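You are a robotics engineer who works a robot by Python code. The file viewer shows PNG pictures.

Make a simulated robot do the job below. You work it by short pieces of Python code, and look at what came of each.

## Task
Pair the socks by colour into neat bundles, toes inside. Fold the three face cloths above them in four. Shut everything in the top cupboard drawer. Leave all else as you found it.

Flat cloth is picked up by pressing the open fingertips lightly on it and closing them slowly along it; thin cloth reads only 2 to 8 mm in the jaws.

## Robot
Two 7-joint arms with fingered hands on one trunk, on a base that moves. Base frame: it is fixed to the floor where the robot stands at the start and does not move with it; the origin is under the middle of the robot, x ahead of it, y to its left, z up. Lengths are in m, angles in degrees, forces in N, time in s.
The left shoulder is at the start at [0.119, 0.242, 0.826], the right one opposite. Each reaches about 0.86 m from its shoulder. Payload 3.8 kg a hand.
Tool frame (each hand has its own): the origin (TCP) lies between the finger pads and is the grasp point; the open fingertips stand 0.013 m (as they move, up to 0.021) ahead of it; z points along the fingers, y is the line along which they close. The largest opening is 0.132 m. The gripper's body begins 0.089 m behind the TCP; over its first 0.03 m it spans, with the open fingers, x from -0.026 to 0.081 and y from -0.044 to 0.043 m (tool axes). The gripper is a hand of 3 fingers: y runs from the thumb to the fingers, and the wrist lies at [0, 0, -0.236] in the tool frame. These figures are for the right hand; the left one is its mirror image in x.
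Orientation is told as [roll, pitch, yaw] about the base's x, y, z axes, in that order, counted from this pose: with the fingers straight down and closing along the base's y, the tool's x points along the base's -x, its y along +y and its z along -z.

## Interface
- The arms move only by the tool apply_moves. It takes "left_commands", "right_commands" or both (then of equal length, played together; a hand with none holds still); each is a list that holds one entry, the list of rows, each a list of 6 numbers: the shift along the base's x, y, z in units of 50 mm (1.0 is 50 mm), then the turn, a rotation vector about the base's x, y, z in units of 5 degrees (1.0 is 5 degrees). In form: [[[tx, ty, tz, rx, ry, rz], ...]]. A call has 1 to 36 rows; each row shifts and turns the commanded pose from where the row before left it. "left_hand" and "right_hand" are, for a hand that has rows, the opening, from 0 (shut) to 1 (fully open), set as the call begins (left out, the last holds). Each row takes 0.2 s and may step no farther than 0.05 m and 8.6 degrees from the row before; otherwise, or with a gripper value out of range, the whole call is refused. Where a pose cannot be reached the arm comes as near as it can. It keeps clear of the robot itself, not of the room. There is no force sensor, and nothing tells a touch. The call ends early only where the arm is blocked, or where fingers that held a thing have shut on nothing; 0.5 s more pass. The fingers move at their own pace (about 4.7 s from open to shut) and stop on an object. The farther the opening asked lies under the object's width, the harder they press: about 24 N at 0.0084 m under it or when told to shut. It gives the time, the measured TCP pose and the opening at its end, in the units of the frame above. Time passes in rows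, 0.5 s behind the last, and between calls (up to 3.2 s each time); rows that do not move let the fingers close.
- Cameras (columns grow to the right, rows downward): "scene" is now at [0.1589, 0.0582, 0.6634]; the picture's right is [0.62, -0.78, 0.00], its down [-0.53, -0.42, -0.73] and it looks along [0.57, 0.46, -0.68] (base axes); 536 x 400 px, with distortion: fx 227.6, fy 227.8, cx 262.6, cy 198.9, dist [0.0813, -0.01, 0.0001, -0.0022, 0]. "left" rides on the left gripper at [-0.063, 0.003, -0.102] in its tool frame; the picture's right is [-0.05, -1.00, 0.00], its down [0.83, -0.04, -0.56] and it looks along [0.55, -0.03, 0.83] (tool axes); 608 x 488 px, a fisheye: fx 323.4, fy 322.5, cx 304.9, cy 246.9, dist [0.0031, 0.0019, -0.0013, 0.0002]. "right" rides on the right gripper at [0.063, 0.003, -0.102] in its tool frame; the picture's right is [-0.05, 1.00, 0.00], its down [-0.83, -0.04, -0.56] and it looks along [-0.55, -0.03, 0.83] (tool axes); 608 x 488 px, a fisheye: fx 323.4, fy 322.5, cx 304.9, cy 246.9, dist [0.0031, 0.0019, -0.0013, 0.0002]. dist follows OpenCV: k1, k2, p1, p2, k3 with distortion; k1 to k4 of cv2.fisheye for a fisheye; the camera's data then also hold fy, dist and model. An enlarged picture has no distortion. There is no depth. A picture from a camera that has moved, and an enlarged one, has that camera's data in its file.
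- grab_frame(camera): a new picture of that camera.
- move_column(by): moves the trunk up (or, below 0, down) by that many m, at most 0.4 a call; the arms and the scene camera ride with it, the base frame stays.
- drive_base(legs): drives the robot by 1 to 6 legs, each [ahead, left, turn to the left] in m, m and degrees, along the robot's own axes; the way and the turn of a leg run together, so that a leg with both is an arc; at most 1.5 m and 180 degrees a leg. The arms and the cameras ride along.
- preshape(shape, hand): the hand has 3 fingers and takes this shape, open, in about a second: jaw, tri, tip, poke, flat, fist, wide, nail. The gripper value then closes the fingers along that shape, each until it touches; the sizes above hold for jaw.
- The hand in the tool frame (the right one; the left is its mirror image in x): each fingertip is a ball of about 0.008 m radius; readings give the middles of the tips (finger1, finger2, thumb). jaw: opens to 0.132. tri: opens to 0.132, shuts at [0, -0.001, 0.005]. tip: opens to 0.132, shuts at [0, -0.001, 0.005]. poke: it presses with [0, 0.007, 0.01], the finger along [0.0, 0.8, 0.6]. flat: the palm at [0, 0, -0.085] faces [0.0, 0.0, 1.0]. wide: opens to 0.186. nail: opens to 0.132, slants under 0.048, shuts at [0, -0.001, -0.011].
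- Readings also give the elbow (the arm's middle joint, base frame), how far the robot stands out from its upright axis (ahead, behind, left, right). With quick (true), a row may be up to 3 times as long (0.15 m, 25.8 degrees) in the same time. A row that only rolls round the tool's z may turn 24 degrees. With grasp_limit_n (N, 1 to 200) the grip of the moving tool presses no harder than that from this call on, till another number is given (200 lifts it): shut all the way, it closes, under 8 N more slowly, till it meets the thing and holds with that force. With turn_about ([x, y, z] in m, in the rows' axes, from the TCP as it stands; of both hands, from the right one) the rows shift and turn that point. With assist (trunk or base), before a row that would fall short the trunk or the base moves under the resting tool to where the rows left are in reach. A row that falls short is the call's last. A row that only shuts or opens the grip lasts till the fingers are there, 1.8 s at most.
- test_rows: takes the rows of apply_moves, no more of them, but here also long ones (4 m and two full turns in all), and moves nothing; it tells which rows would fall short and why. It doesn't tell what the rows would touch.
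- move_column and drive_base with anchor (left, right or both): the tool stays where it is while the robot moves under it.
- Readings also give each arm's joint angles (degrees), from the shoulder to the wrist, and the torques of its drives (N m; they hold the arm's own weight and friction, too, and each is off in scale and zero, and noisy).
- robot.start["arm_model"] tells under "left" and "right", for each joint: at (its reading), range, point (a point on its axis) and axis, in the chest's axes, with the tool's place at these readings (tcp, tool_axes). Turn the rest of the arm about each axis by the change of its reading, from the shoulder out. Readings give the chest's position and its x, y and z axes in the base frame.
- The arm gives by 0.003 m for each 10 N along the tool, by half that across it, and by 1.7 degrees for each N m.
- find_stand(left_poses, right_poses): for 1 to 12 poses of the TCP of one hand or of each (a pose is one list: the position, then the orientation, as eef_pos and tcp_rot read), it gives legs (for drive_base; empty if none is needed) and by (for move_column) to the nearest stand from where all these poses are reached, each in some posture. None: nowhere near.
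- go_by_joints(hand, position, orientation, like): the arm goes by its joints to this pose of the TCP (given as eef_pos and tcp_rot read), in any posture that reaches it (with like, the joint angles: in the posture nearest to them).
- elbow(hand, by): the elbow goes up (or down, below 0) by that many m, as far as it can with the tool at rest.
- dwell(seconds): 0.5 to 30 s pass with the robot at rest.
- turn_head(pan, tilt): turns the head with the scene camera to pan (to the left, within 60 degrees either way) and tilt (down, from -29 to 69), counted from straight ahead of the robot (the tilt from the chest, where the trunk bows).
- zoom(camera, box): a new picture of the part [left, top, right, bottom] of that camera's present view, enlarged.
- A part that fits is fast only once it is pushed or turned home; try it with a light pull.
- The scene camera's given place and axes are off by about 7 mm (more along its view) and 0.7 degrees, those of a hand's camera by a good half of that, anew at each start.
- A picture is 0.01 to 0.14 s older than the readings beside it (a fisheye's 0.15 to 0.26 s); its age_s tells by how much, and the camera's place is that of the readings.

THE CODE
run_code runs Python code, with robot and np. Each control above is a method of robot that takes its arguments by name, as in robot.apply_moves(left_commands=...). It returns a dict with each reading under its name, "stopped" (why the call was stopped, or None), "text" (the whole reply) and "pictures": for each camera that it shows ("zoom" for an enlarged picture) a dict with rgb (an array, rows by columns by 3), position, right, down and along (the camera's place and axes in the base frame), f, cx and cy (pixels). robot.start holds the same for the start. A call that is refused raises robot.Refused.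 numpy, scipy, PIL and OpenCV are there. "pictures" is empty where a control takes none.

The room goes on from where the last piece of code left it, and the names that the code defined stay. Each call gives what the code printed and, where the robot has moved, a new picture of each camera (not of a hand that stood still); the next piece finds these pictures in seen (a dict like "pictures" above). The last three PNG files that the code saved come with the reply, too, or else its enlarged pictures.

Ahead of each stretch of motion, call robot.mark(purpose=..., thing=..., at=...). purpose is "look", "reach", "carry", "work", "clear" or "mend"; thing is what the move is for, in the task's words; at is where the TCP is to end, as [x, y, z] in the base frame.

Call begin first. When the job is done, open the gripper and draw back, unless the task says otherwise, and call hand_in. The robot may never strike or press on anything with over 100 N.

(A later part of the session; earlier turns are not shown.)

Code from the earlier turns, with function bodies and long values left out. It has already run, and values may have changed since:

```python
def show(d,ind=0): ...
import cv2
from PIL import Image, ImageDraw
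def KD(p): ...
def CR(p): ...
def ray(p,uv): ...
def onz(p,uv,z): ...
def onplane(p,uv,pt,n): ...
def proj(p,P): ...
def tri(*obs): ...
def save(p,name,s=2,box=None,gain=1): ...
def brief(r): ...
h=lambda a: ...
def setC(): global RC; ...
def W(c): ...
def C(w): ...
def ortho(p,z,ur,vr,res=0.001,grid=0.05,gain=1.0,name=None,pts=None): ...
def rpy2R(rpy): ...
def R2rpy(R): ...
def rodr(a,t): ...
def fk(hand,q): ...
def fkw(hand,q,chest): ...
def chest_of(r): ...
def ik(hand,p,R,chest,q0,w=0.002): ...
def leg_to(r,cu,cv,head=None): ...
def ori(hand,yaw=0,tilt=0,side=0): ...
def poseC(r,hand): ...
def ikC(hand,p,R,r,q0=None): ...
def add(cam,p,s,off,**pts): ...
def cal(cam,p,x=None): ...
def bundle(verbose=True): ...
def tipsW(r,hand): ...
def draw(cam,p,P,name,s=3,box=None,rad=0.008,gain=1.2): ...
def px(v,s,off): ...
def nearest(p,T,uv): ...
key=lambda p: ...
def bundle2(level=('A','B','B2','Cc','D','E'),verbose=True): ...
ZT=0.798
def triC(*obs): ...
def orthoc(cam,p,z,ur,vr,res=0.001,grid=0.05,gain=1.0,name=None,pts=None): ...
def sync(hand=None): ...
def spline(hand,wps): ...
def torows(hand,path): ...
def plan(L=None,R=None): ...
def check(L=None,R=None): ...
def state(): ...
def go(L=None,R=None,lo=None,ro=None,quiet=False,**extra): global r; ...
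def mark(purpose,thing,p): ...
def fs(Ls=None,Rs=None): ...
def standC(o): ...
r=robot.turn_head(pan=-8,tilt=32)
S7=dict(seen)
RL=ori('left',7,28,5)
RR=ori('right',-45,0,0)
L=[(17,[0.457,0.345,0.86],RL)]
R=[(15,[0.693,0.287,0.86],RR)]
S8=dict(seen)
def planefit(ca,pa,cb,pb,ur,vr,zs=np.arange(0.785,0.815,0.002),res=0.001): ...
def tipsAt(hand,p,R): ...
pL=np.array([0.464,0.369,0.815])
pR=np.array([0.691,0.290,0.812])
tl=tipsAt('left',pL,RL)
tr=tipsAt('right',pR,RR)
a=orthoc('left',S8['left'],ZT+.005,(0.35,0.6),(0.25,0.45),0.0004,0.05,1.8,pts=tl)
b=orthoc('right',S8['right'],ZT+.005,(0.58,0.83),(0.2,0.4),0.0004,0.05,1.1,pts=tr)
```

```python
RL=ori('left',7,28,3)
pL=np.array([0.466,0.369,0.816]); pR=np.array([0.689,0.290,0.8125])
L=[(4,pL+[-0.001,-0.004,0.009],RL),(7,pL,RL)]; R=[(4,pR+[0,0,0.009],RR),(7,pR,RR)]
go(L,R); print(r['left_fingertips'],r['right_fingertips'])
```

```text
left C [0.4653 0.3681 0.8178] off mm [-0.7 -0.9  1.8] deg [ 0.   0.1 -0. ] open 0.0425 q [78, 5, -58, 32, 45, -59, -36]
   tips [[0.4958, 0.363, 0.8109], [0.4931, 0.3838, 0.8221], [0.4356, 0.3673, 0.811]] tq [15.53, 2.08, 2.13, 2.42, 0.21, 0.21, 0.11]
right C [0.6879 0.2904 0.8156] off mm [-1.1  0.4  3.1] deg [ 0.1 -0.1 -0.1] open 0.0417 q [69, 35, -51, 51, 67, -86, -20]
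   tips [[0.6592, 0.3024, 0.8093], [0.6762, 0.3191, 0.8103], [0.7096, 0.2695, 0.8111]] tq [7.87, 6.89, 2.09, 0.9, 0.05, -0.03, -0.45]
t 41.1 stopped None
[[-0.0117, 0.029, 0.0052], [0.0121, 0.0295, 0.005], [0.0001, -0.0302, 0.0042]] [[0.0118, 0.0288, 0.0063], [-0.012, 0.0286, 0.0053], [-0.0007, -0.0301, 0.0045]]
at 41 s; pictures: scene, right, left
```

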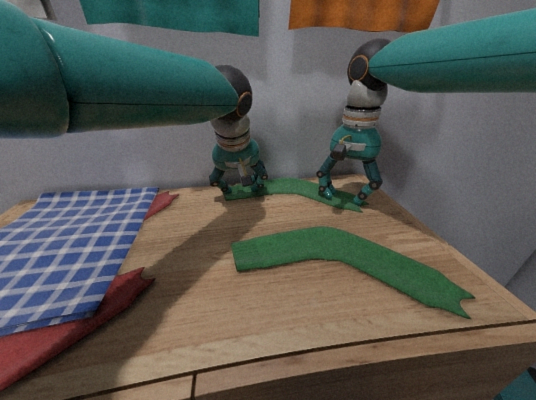

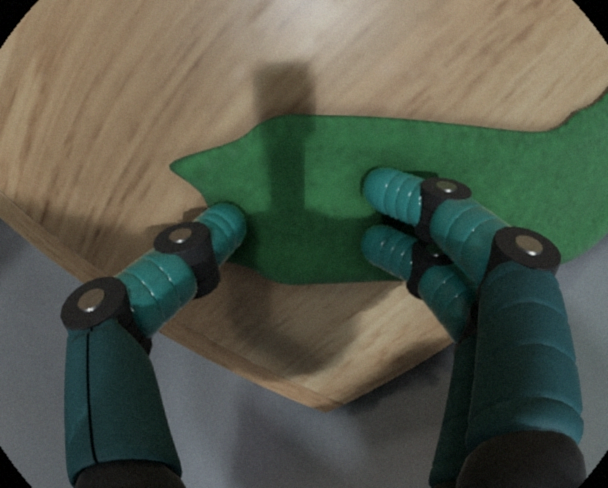

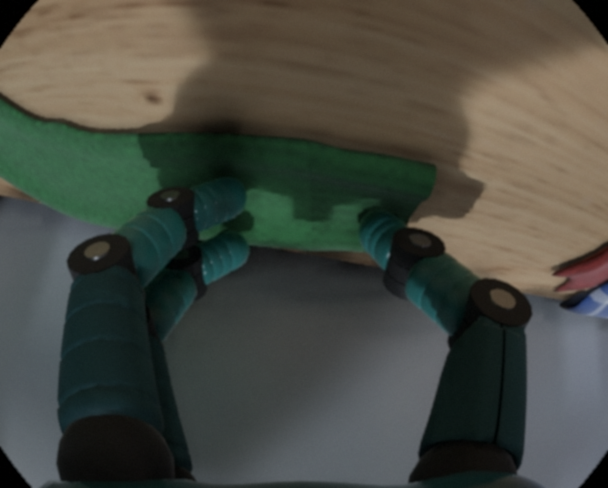

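```python
go([(9,pL+[0,0,0.0005],None)],[(9,pR+[0,0,0.001],None)],lo=0,ro=0); print(r['left_fingertips'],r['right_fingertips'])
```

```text
left C [0.4689 0.3688 0.8185] off mm [ 2.9 -0.2  2. ] deg [ 0.1 -0.5 -0.3] open 0.0 q [78, 5, -58, 33, 46, -58, -36]
   tips [[0.4789, 0.3612, 0.8093], [0.4724, 0.3825, 0.8194], [0.4649, 0.3701, 0.813]] tq [15.57, 5.52, 1.84, 1.27, -0.55, -0.35, -0.05]
right C [0.6867 0.2911 0.8164] off mm [-2.3  1.1  2.9] deg [0.4 0.2 0.1] open 0.0 q [68, 35, -51, 52, 67, -86, -20]
   tips [[0.6727, 0.288, 0.8099], [0.6889, 0.3047, 0.8114], [0.6884, 0.2899, 0.8116]] tq [8.97, 8.75, 1.99, 0.14, -0.6, -0.54, -0.51]
t 45.6 stopped None
[[-0.0122, 0.0081, 0.0051], [0.012, 0.0048, 0.0059], [-0.0008, -0.0045, 0.0052]] [[0.0121, 0.0077, 0.0065], [-0.0112, 0.008, 0.0051], [-0.0004, -0.0021, 0.0048]]
at 46 s; pictures: scene, right, left
```

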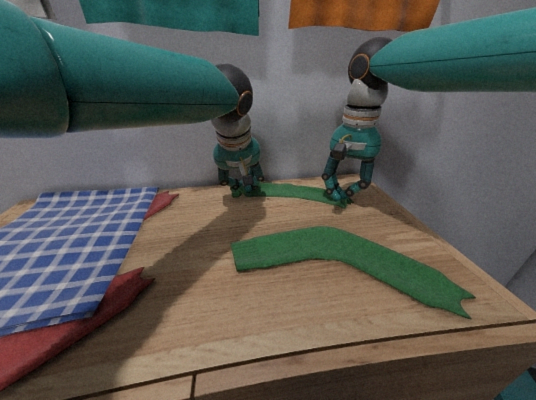

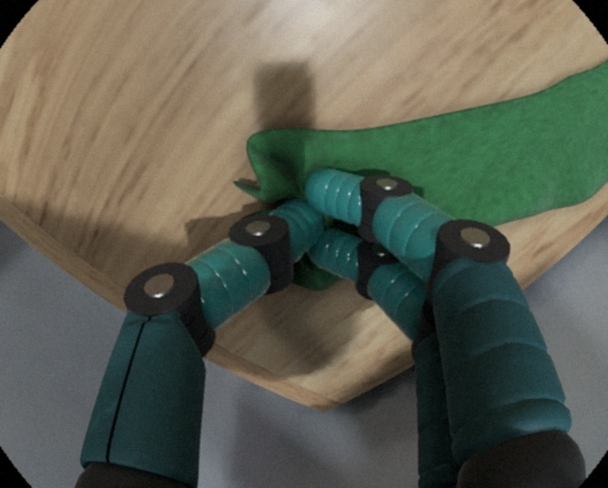

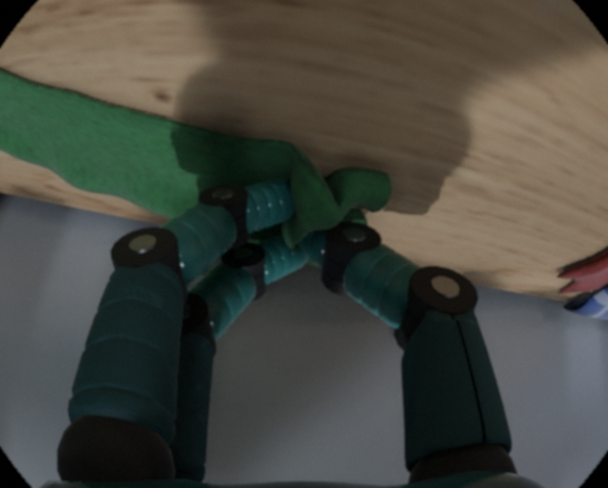

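```python
def zm(cam,box,name,s=1.5,gain=1.3):
    z=robot.zoom(camera=cam,box=list(box))['pictures']['zoom']; save(z,name,s,gain=gain); return z
zm('scene',(200,140,390,240),'a.png',2,1.6); zm('left',(200,120,420,320),'b.png',1.2,2); zm('right',(200,100,420,320),'c.png',1.2)
```

```text
at 46 s; pictures: a.png, b.png, c.png
```

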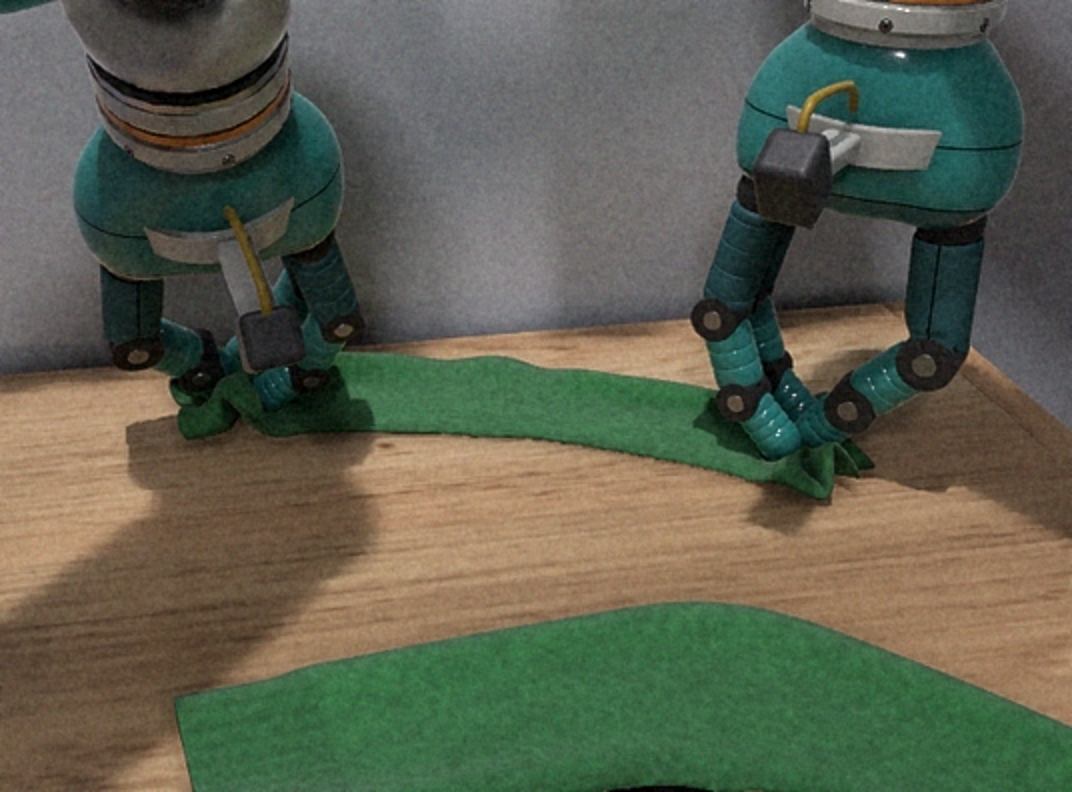

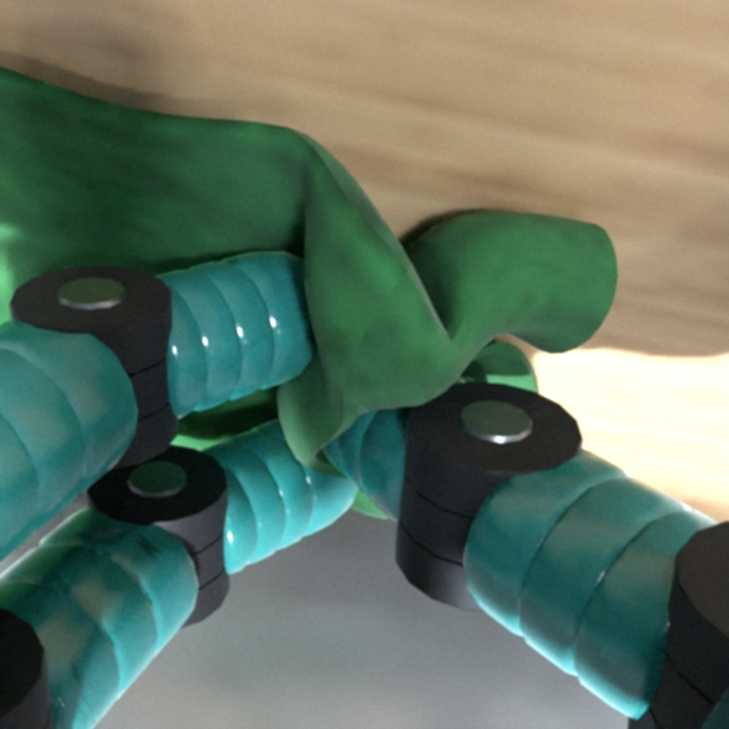

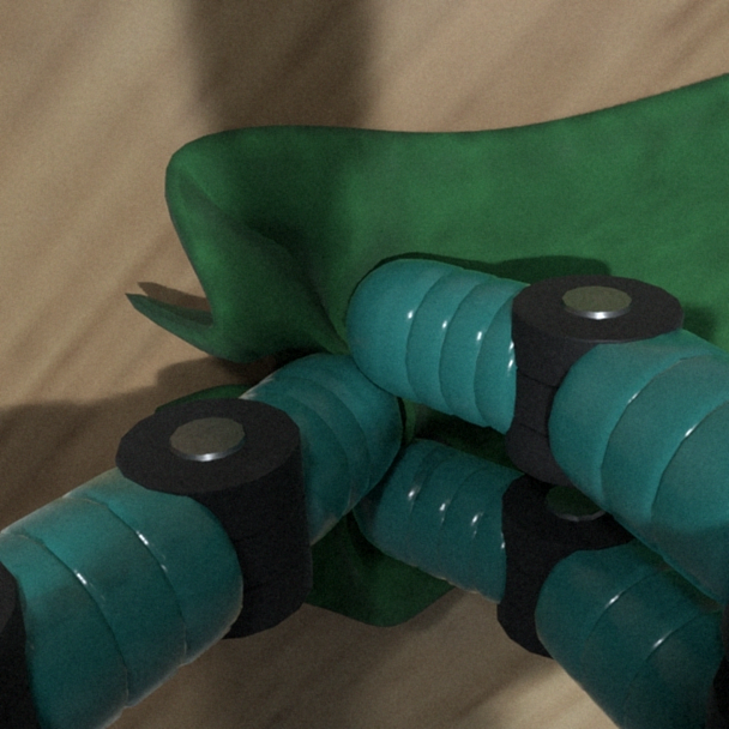

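```python
mark('carry','rear green sock onto its mate',[0.494,0.165,0.822])
go([(3,[0.478,0.366,0.832],None),(9,[0.487,0.30,0.875],ori('left',7,18,0))],[(3,[0.682,0.295,0.830],None),(9,[0.680,0.23,0.875],None)])
```

```text
left C [0.4867 0.3001 0.8753] off mm [-0.3  0.1  0.3] deg [ 0. -0.  0.] open 0.0 q [80, 9, -56, 53, 50, -82, -28]
   tips [[0.4962, 0.2911, 0.867], [0.49, 0.3138, 0.8736], [0.4823, 0.3004, 0.8699]] tq [17.95, 3.23, 4.04, 2.91, -0.19, 0.16, -0.05]
right C [0.6804 0.2298 0.8748] off mm [ 0.4 -0.2 -0.2] deg [-0.2 -0.1 -0.1] open 0.0 q [65, 47, -50, 80, 71, -95, -5]
   tips [[0.6664, 0.2267, 0.8683], [0.6838, 0.2429, 0.8695], [0.6822, 0.2286, 0.87]] tq [10.02, 7.42, 4.55, 0.88, 0.02, -0.15, -0.53]
t 48.0 stopped None
at 48 s; pictures: scene, right, left
```

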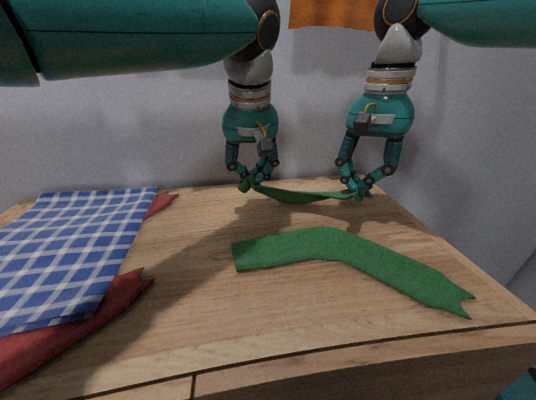

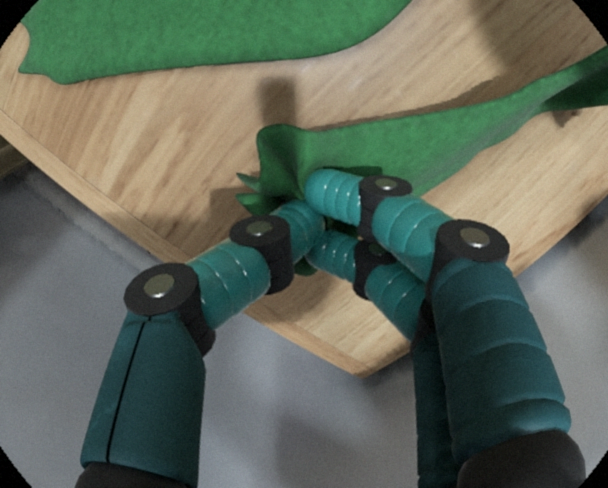

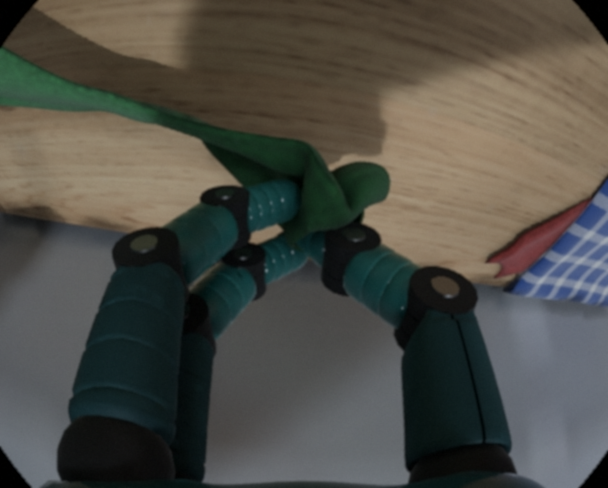

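```python
def onv(cam,p,uv,v): return C(onplane(cal(cam,p),uv,W([0,v,0]),RC[:,1]))
def onzc(cam,p,uv,z): return C(onz(cal(cam,p),uv,z))
print(onv('scene',seen['scene'],[(290,205)],0.28),onv('scene',seen['scene'],[(290,205)],0.30))
RL2=ori('left',3,8,0); RR2=ori('right',-49,0,0)
go([(6,[0.505,0.212,0.872],ori('left',4,12,0)),(11,[0.497,0.175,0.842],RL2),(14,[0.494,0.165,0.828],RL2)],
   [(6,[0.700,0.132,0.872],RR2),(11,[0.690,0.094,0.842],RR2),(14,[0.687,0.084,0.828],RR2)])
```

```text
[[0.5638 0.28   0.8104]] [[0.5696 0.3    0.7968]]
left C [0.4932 0.1656 0.8276] off mm [-0.8  0.6 -0.4] deg [-0.1  0.   0.1] open 0.0 q [69, 14, -60, 79, 53, -93, -16]
   tips [[0.5019, 0.1547, 0.8209], [0.4973, 0.1786, 0.8234], [0.4887, 0.1653, 0.8223]] tq [15.51, 1.73, 4.9, 3.28, -0.06, -0.06, 0.0]
right C [0.6872 0.0842 0.8277] off mm [ 0.2  0.2 -0.3] deg [-0.1 -0.1 -0.1] open 0.0 q [46, 59, -48, 114, 68, -92, 17]
   tips [[0.673, 0.082, 0.8212], [0.6915, 0.097, 0.8224], [0.6889, 0.0828, 0.8229]] tq [6.95, 8.86, 4.36, 1.56, -0.04, -0.12, -0.56]
t 51.5 stopped None
at 52 s; pictures: scene, right, left
```

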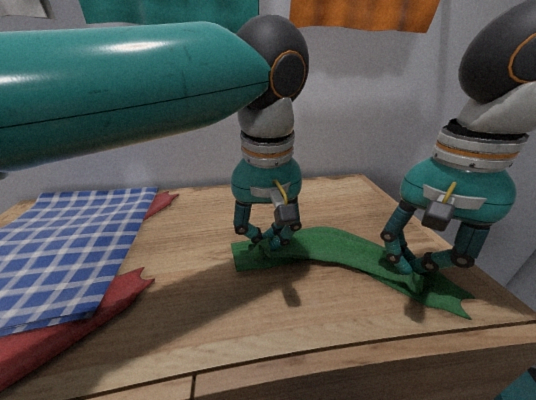

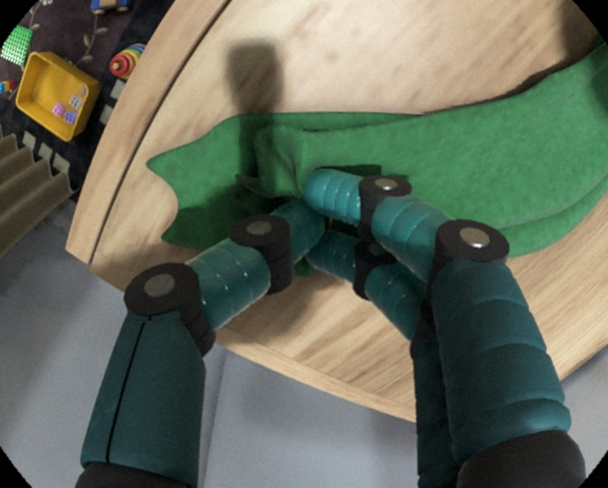

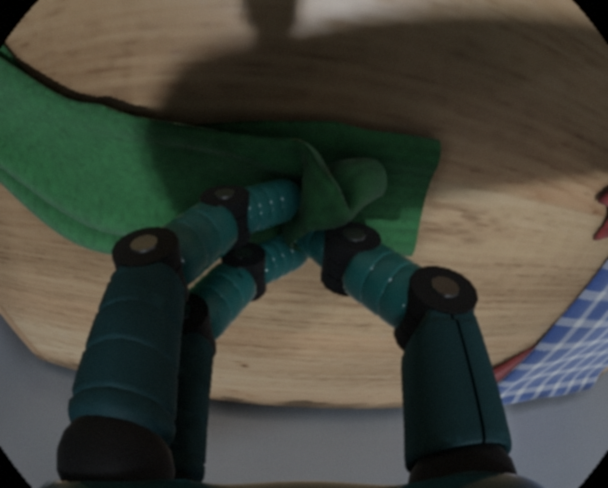

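```python
mark('clear','green socks',[0.474,0.164,0.85])
go([(2,[0.491,0.165,0.824],None),(9,[0.474,0.164,0.824],None)],[(2,[0.689,0.082,0.824],None),(9,[0.701,0.068,0.824],None)],lo=0.046,ro=0.046)
```

```text
left C [0.4735 0.1646 0.8236] off mm [-0.5  0.6 -0.4] deg [-0.1  0.  -0. ] open 0.0464 q [68, 17, -60, 82, 53, -93, -17]
   tips [[0.5045, 0.1548, 0.8168], [0.5037, 0.1786, 0.8209], [0.4418, 0.1637, 0.8191]] tq [15.57, 2.39, 5.21, 3.26, -0.02, 0.1, -0.01]
right C [0.7017 0.0687 0.8242] off mm [0.7 0.7 0.2] deg [-0.1 -0.1 -0.1] open 0.0456 q [43, 62, -47, 117, 68, -91, 17]
   tips [[0.673, 0.084, 0.8188], [0.6899, 0.1001, 0.8191], [0.7228, 0.0445, 0.8206]] tq [6.43, 9.49, 4.88, 1.98, 0.1, -0.01, -0.6]
t 53.6 stopped None
at 54 s; pictures: scene, right, left
```

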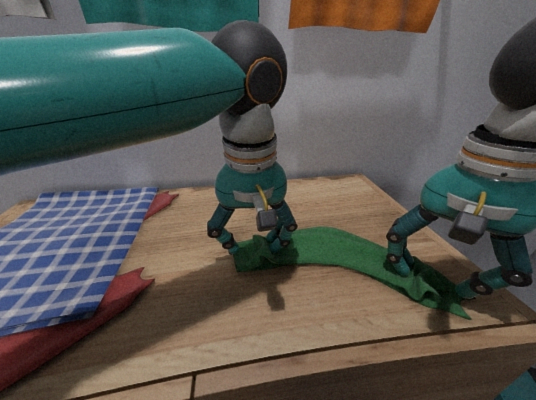

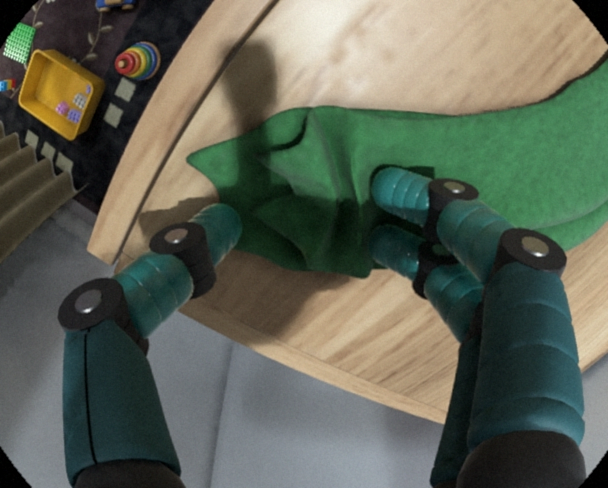

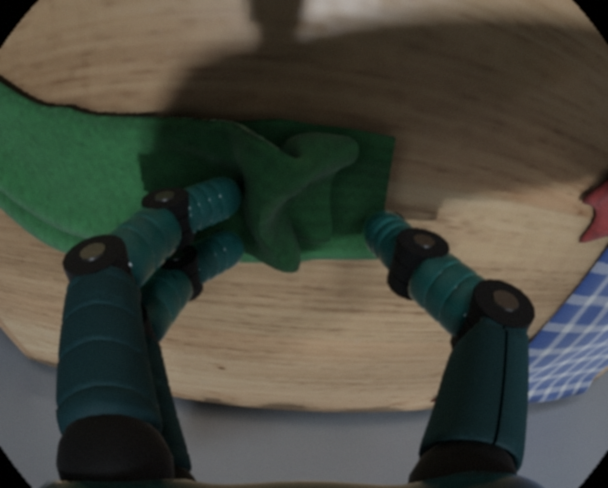

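```python
zm('scene',(200,180,490,340),'a.png',2,1.8); zm('left',(200,90,430,320),'b.png',1.2,2.2); zm('right',(170,80,420,320),'c.png',1.2)
```

```text
at 54 s; pictures: a.png, b.png, c.png
```

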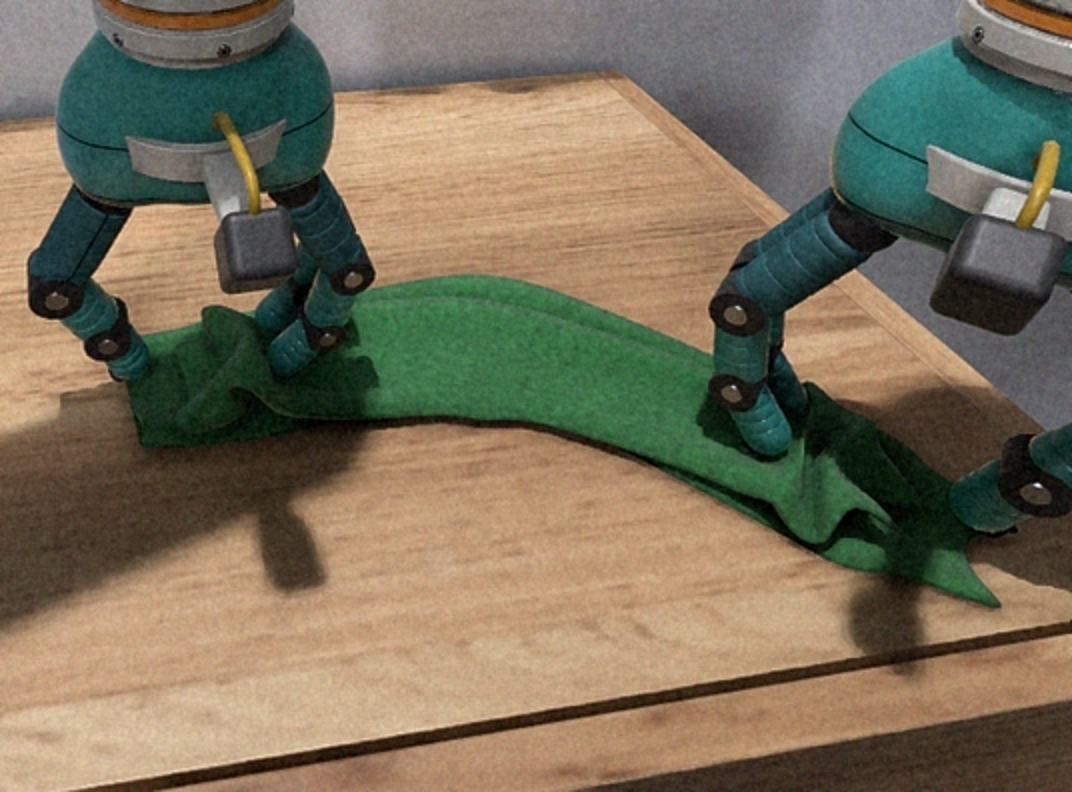

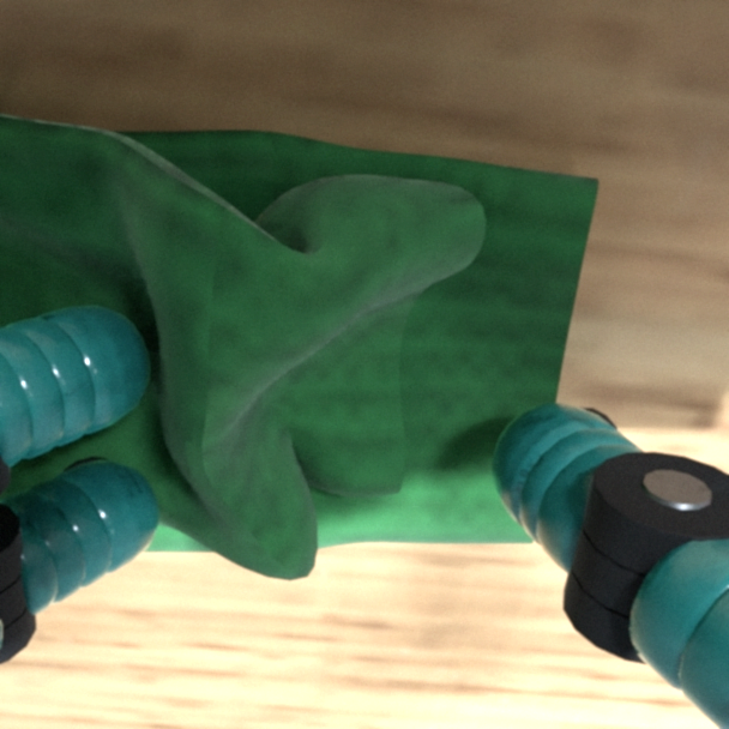

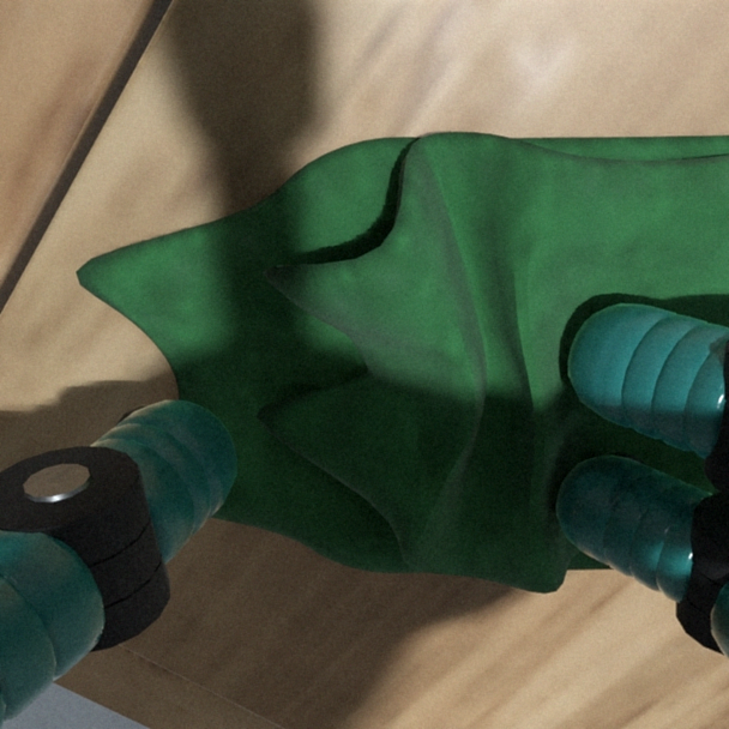

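```python
def lean(R,d,deg):
    """turn R so that the fingers lean by deg towards the level direction d"""
    d=np.array([d[0],d[1],0.]); d/=np.linalg.norm(d); return rodr(np.cross([0,0,-1.],d),np.radians(deg))@R
dF=np.array([0.656,-0.755,0])
RR3=lean(RR2,-dF,3)
pR=np.array([0.698,0.072,0.8145]); print(tipsAt('right',pR,RR3))
mark('work','green socks: smooth the cuff, pinch both toes',pR)
go([(2,[0.474,0.164,0.8245],ori('left',3,2,0)),(9,[0.412,0.162,0.8245],ori('left',3,0,0)),(13,[0.385,0.16,0.87],None)],[(3,pR,RR3)])
```

```text
[[0.6691 0.0875 0.8108]
 [0.6861 0.1035 0.8112]
 [0.7191 0.0481 0.8091]]
left C [0.3847 0.1601 0.8697] off mm [-0.3  0.1 -0.3] deg [-0.1  0.1  0.1] open 0.0464 q [66, 29, -52, 90, 65, -102, -23]
   tips [[0.4157, 0.1496, 0.8643], [0.4148, 0.1736, 0.865], [0.3529, 0.1586, 0.8655]] tq [15.81, 3.45, 5.3, 2.95, 0.01, -0.03, -0.01]
right C [0.699  0.0724 0.8163] off mm [1.  0.4 1.8] deg [-0.  -0.1 -0.1] open 0.046 q [41, 62, -46, 118, 66, -87, 16]
   tips [[0.6702, 0.088, 0.8125], [0.6871, 0.104, 0.8129], [0.72, 0.0485, 0.811]] tq [5.16, 8.27, 4.03, 1.07, -0.15, 0.27, -0.51]
t 57.0 stopped None
at 57 s; pictures: scene, right, left
```

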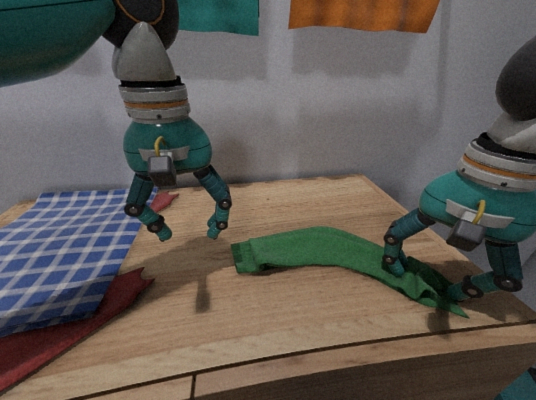

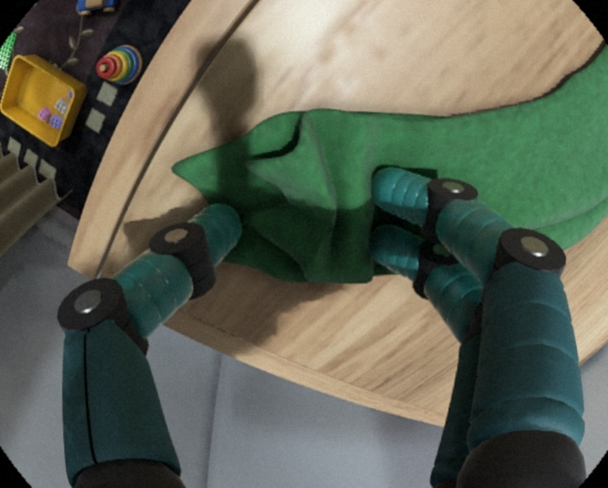

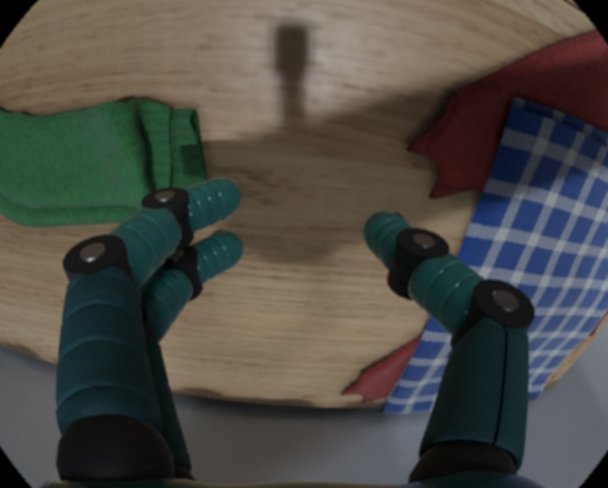

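```python
mark('work','fold the green toes in',[0.61,0.15,0.84])
p1=pR-dF*0.021+[0,0,0.0005]
go(R=[(8,p1,None),(9,p1,None)],ro=0); print(r['right_fingertips'])
go(R=[(5,p1-dF*0.008+[0,0,0.04],RR2)])
zm('scene',(200,180,490,340),'a.png',2,1.8); zm('right',(170,80,420,320),'c.png',1.2)
```

```text
left C [0.3848 0.1611 0.87  ] off mm [-0.2  1.1  0. ] deg [-0.1  0.1  0.1] open 0.0464 q [66, 29, -52, 90, 65, -102, -23]
   tips [[0.4158, 0.1506, 0.8646], [0.4149, 0.1747, 0.8653], [0.353, 0.1596, 0.8658]] tq [15.4, 3.84, 5.25, 2.99, 0.06, -0.01, 0.02]
right C [0.6848 0.0886 0.8169] off mm [0.5 0.7 1.9] deg [ 0.2  0.1 -0.1] open 0.0 q [44, 59, -47, 115, 65, -88, 16]
   tips [[0.6704, 0.0868, 0.8124], [0.6886, 0.1036, 0.8124], [0.69, 0.0825, 0.8122]] tq [5.81, 8.24, 4.03, 0.97, -0.05, 0.2, -0.63]
t 61.3 stopped None
[[0.012, 0.0078, 0.0049], [-0.0127, 0.0086, 0.005], [0.0, -0.0083, 0.0042]]
left C [0.3848 0.1613 0.8693] off mm [-0.2  1.3 -0.7] deg [-0.1  0.2  0.1] open 0.0464 q [66, 29, -52, 90, 64, -101, -23]
   tips [[0.4158, 0.1507, 0.8638], [0.4149, 0.1748, 0.8646], [0.353, 0.1597, 0.8651]] tq [15.35, 3.69, 5.33, 3.21, 0.05, -0.01, 0.02]
right C [0.6797 0.0941 0.8551] off mm [0.7 0.2 0.1] deg [-0.1  0.1 -0.1] open 0.0 q [49, 58, -46, 114, 70, -95, 18]
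   tips [[0.6655, 0.0922, 0.8502], [0.6837, 0.1089, 0.8501], [0.6843, 0.0883, 0.8511]] tq [7.11, 8.09, 4.25, 1.07, -0.03, 0.03, -0.53]
t 62.8 stopped None
at 63 s; pictures: scene, right, a.png, c.png
```

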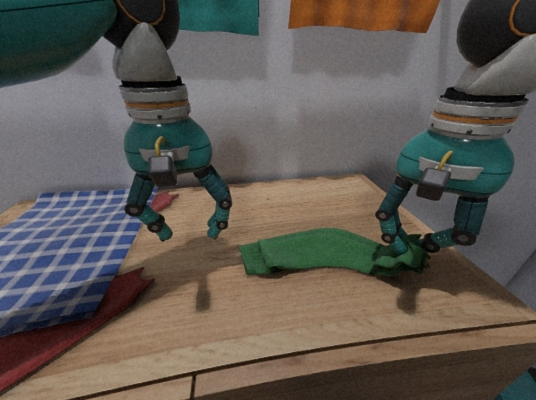

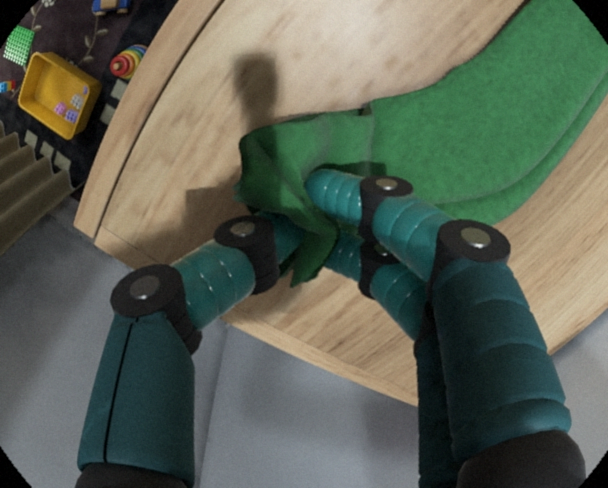

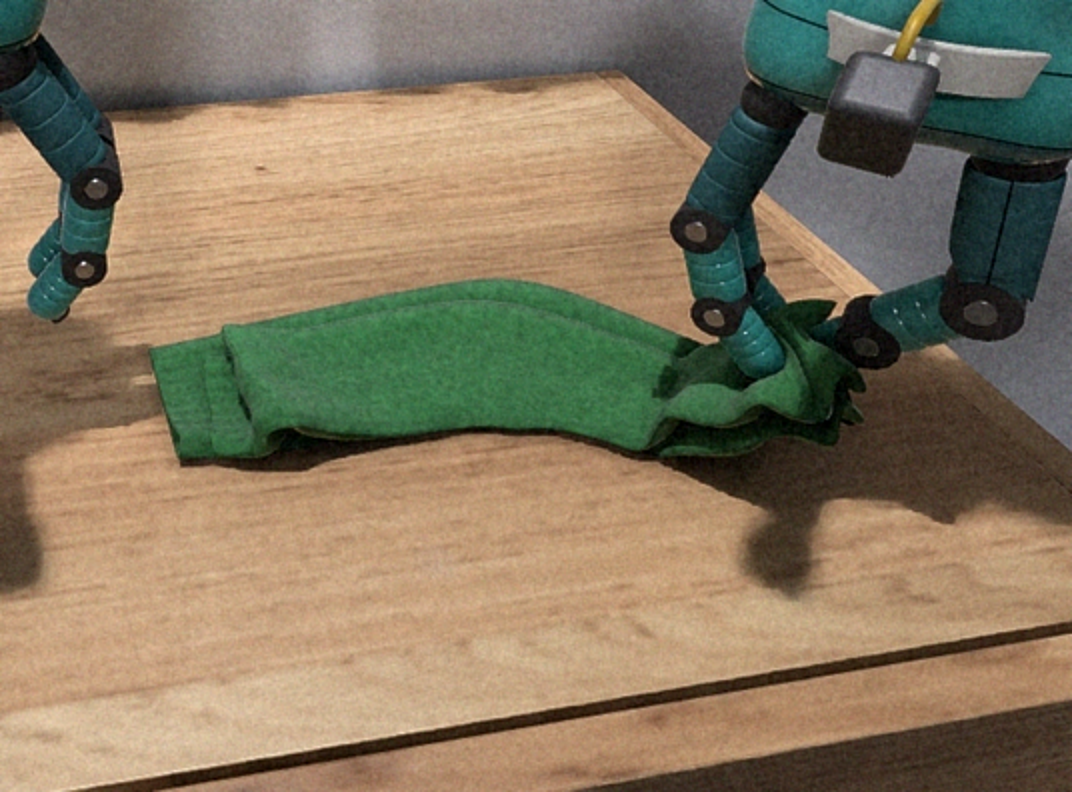

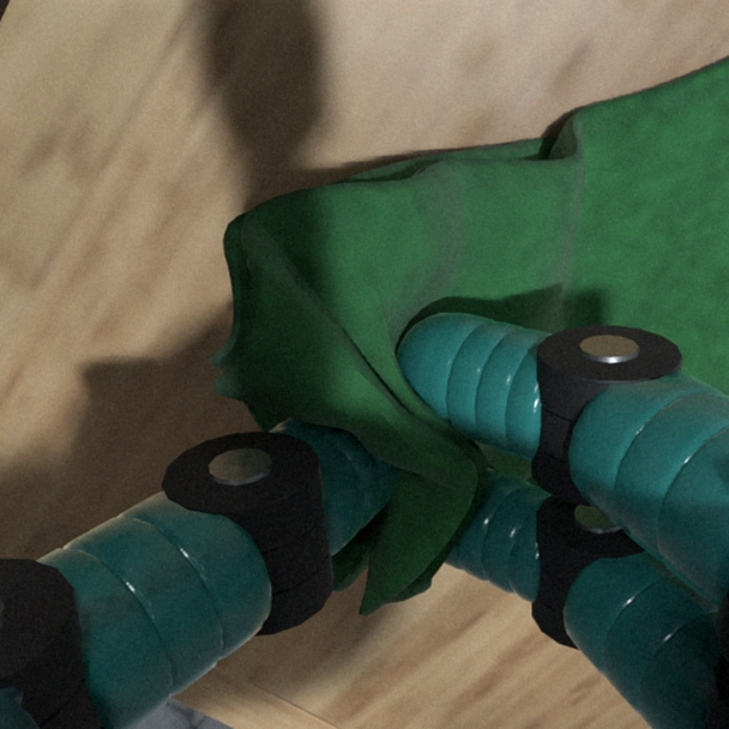

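```python
Rf=ori('right',-42,0,0); dG=np.array([0.743,-0.669,0])
Rw=[(4,[0.660,0.116,0.872],lean(Rf,dG,12)),(8,[0.632,0.143,0.862],lean(Rf,dG,26)),(12,[0.616,0.157,0.840],lean(Rf,dG,34))]
check(R=Rw)
go(R=Rw)
zm('scene',(200,180,490,340),'a.png',2,1.8); zm('right',(170,80,420,320),'c.png',1.2);  zm('left',(0,60,260,300),'b.png',1.2,1.8)
```

```text
right_commands 12 max step 0.011 m 4.6 deg
every row is in reach
right fingertips at the last pose, as now bent (base frame): [[0.93, 0.195, 0.831], [0.949, 0.209, 0.83], [0.947, 0.192, 0.84]]
left C [0.3849 0.1613 0.8695] off mm [-0.1  1.3 -0.5] deg [-0.1  0.1  0.1] open 0.0464 q [66, 29, -52, 90, 64, -101, -23]
   tips [[0.4159, 0.1507, 0.8641], [0.415, 0.1748, 0.8648], [0.3532, 0.1598, 0.8653]] tq [15.19, 4.03, 5.19, 2.66, 0.08, 0.05, -0.04]
right C [0.6161 0.1573 0.8401] off mm [0.1 0.3 0.1] deg [0.1 0.1 0.1] open 0.0 q [82, 26, -84, 59, 88, -107, 1]
   tips [[0.6054, 0.1509, 0.8317], [0.6212, 0.1685, 0.8312], [0.6222, 0.1515, 0.8409]] tq [10.67, 6.73, 3.79, 0.42, -0.13, -0.42, -0.53]
t 65.5 stopped None
at 66 s; pictures: scene, right, a.png, c.png, b.png
```

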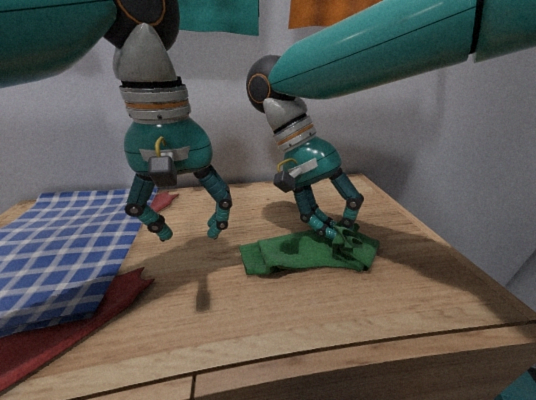

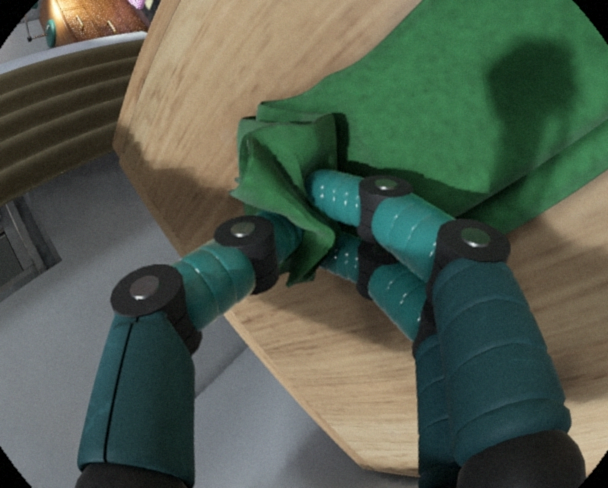

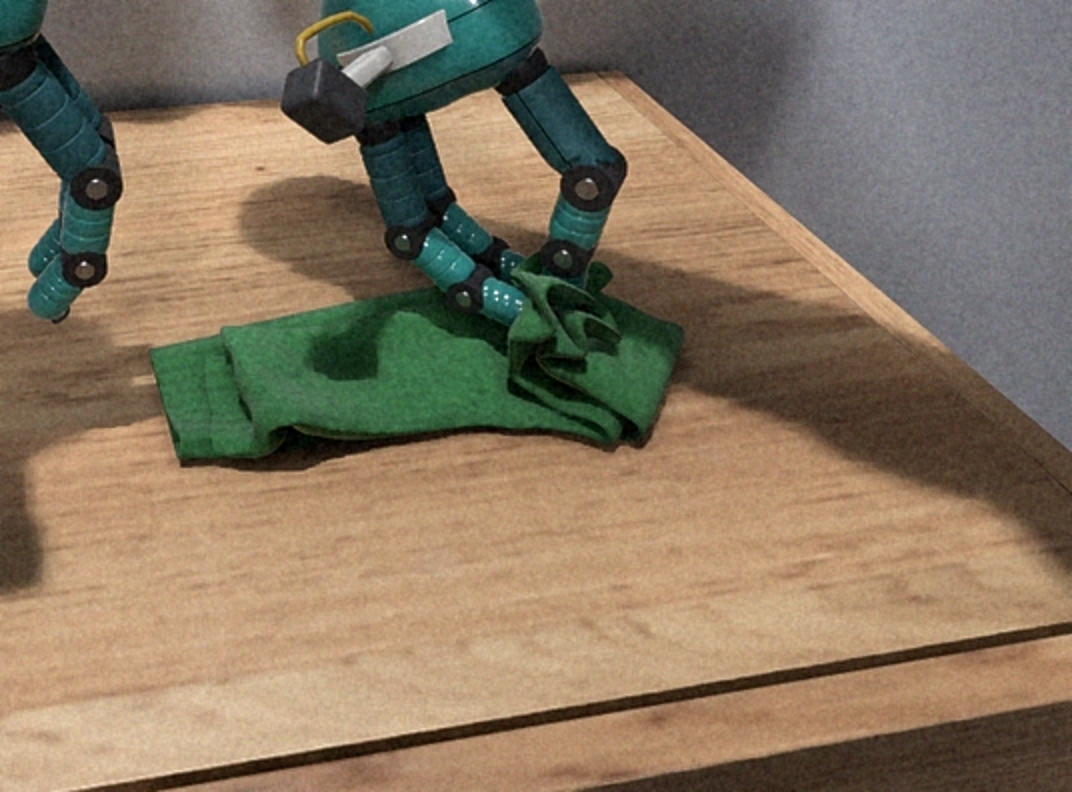

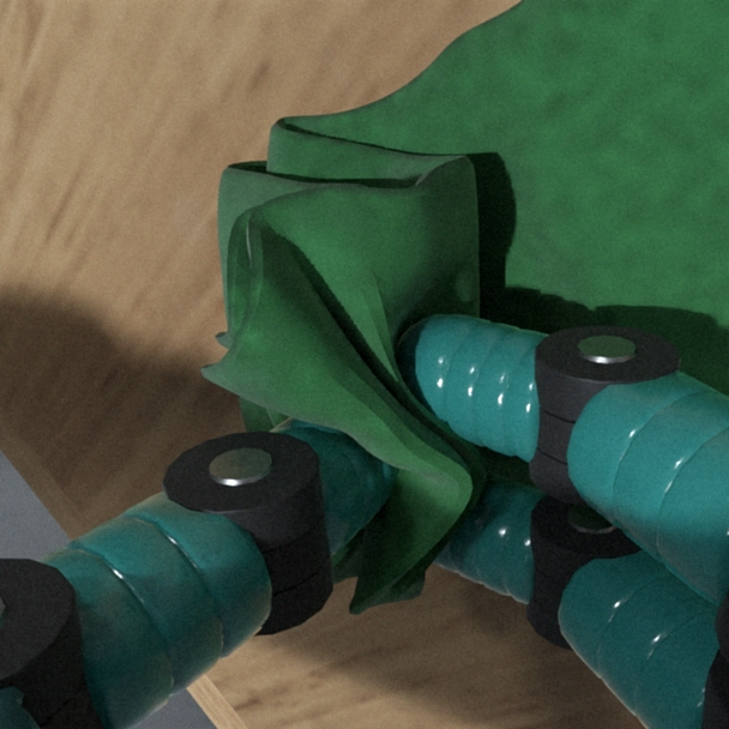

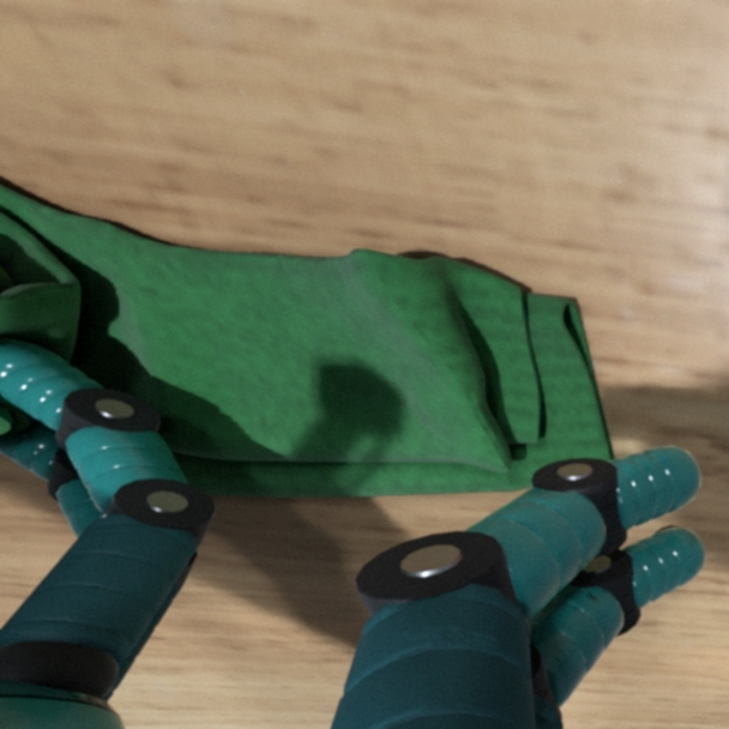

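```python
mark('clear','green toes',[0.68,0.12,0.93])
go(R=[(5,[0.618,0.155,0.846],None)],ro=0.018,quiet=True)
mark('reach','green cuffs',[0.479,0.162,0.815])
go([(4,None,None),(12,[0.474,0.162,0.85],ori('left',3,0,0))],[(4,[0.612,0.160,0.885],lean(Rf,dG,25)),(12,[0.70,0.13,0.94],ori('right',-20,0,-10))],lo=0.03)
a=orthoc('left',seen['left'] if False else r['pictures']['left'],ZT+.008,(0.40,0.72),(0.05,0.25),0.0004,0.05,1.8,'a.png')
zm('scene',(200,180,490,340),'b.png',2,1.8)
```

```text
left C [0.4741 0.1626 0.8495] off mm [ 0.1  0.6 -0.5] deg [-0.1  0.2  0.1] open 0.0289 q [71, 15, -56, 76, 61, -98, -21]
   tips [[0.4981, 0.1518, 0.8436], [0.4963, 0.1763, 0.8447], [0.4498, 0.1611, 0.8458]] tq [15.54, 3.12, 4.95, 3.67, 0.01, 0.03, 0.03]
right C [0.7005 0.1307 0.9402] off mm [0.5 0.7 0.2] deg [ 0.   0.1 -0.1] open 0.0183 q [74, 76, -68, 108, 98, -76, -22]
   tips [[0.6792, 0.1244, 0.9388], [0.6882, 0.1478, 0.9378], [0.7162, 0.1246, 0.9332]] tq [8.19, 7.4, 4.45, -0.1, 0.12, -0.07, -0.45]
t 70.7 stopped None
Traceback (most recent call last):
  File "code35", line 6, in <module>
    a=orthoc('left',seen['left'] if False else r['pictures']['left'],ZT+.008,(0.40,0.72),(0.05,0.25),0.0004,0.05,1.8,'a.png')
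                                               ~~~~~~~~~~~~~^^^^^^^^
KeyError: 'left'
at 71 s; pictures: scene, right, left
```

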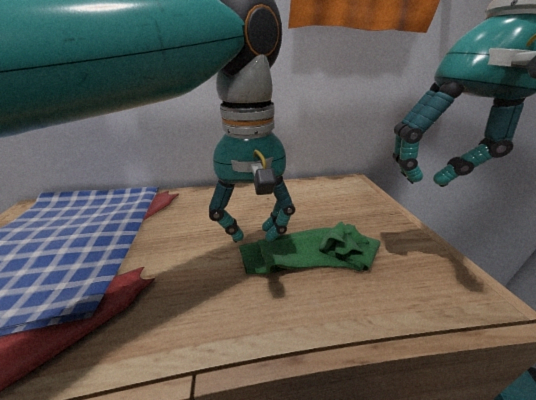

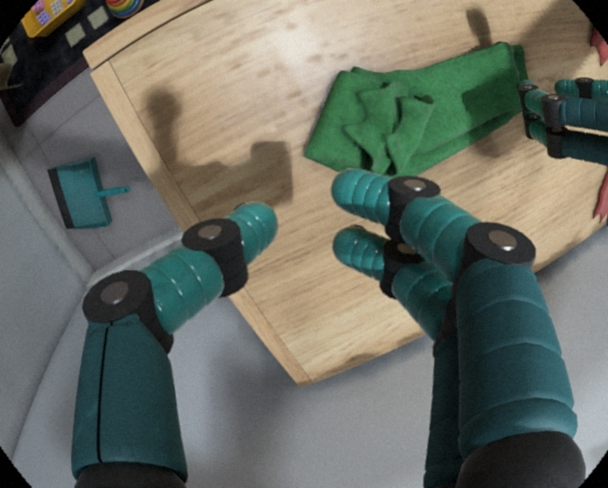

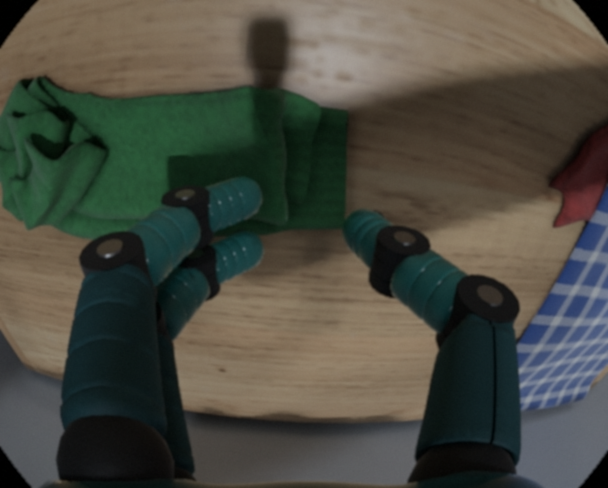

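```python
def G(cam): return robot.grab_frame(camera=cam)['pictures'][cam]
a=orthoc('left',seen['left'],ZT+.006,(0.40,0.72),(0.07,0.24),0.0003,0.02,2.0)
b=orthoc('right',seen['right'],ZT+.015,(0.40,0.72),(0.07,0.24),0.0003,0.02,1.2)
Image.fromarray(np.vstack([a,b])).save('a.png')
zm('scene',(220,190,400,300),'b.png',2,1.8)
```

```text
at 71 s; pictures: a.png, b.png
```

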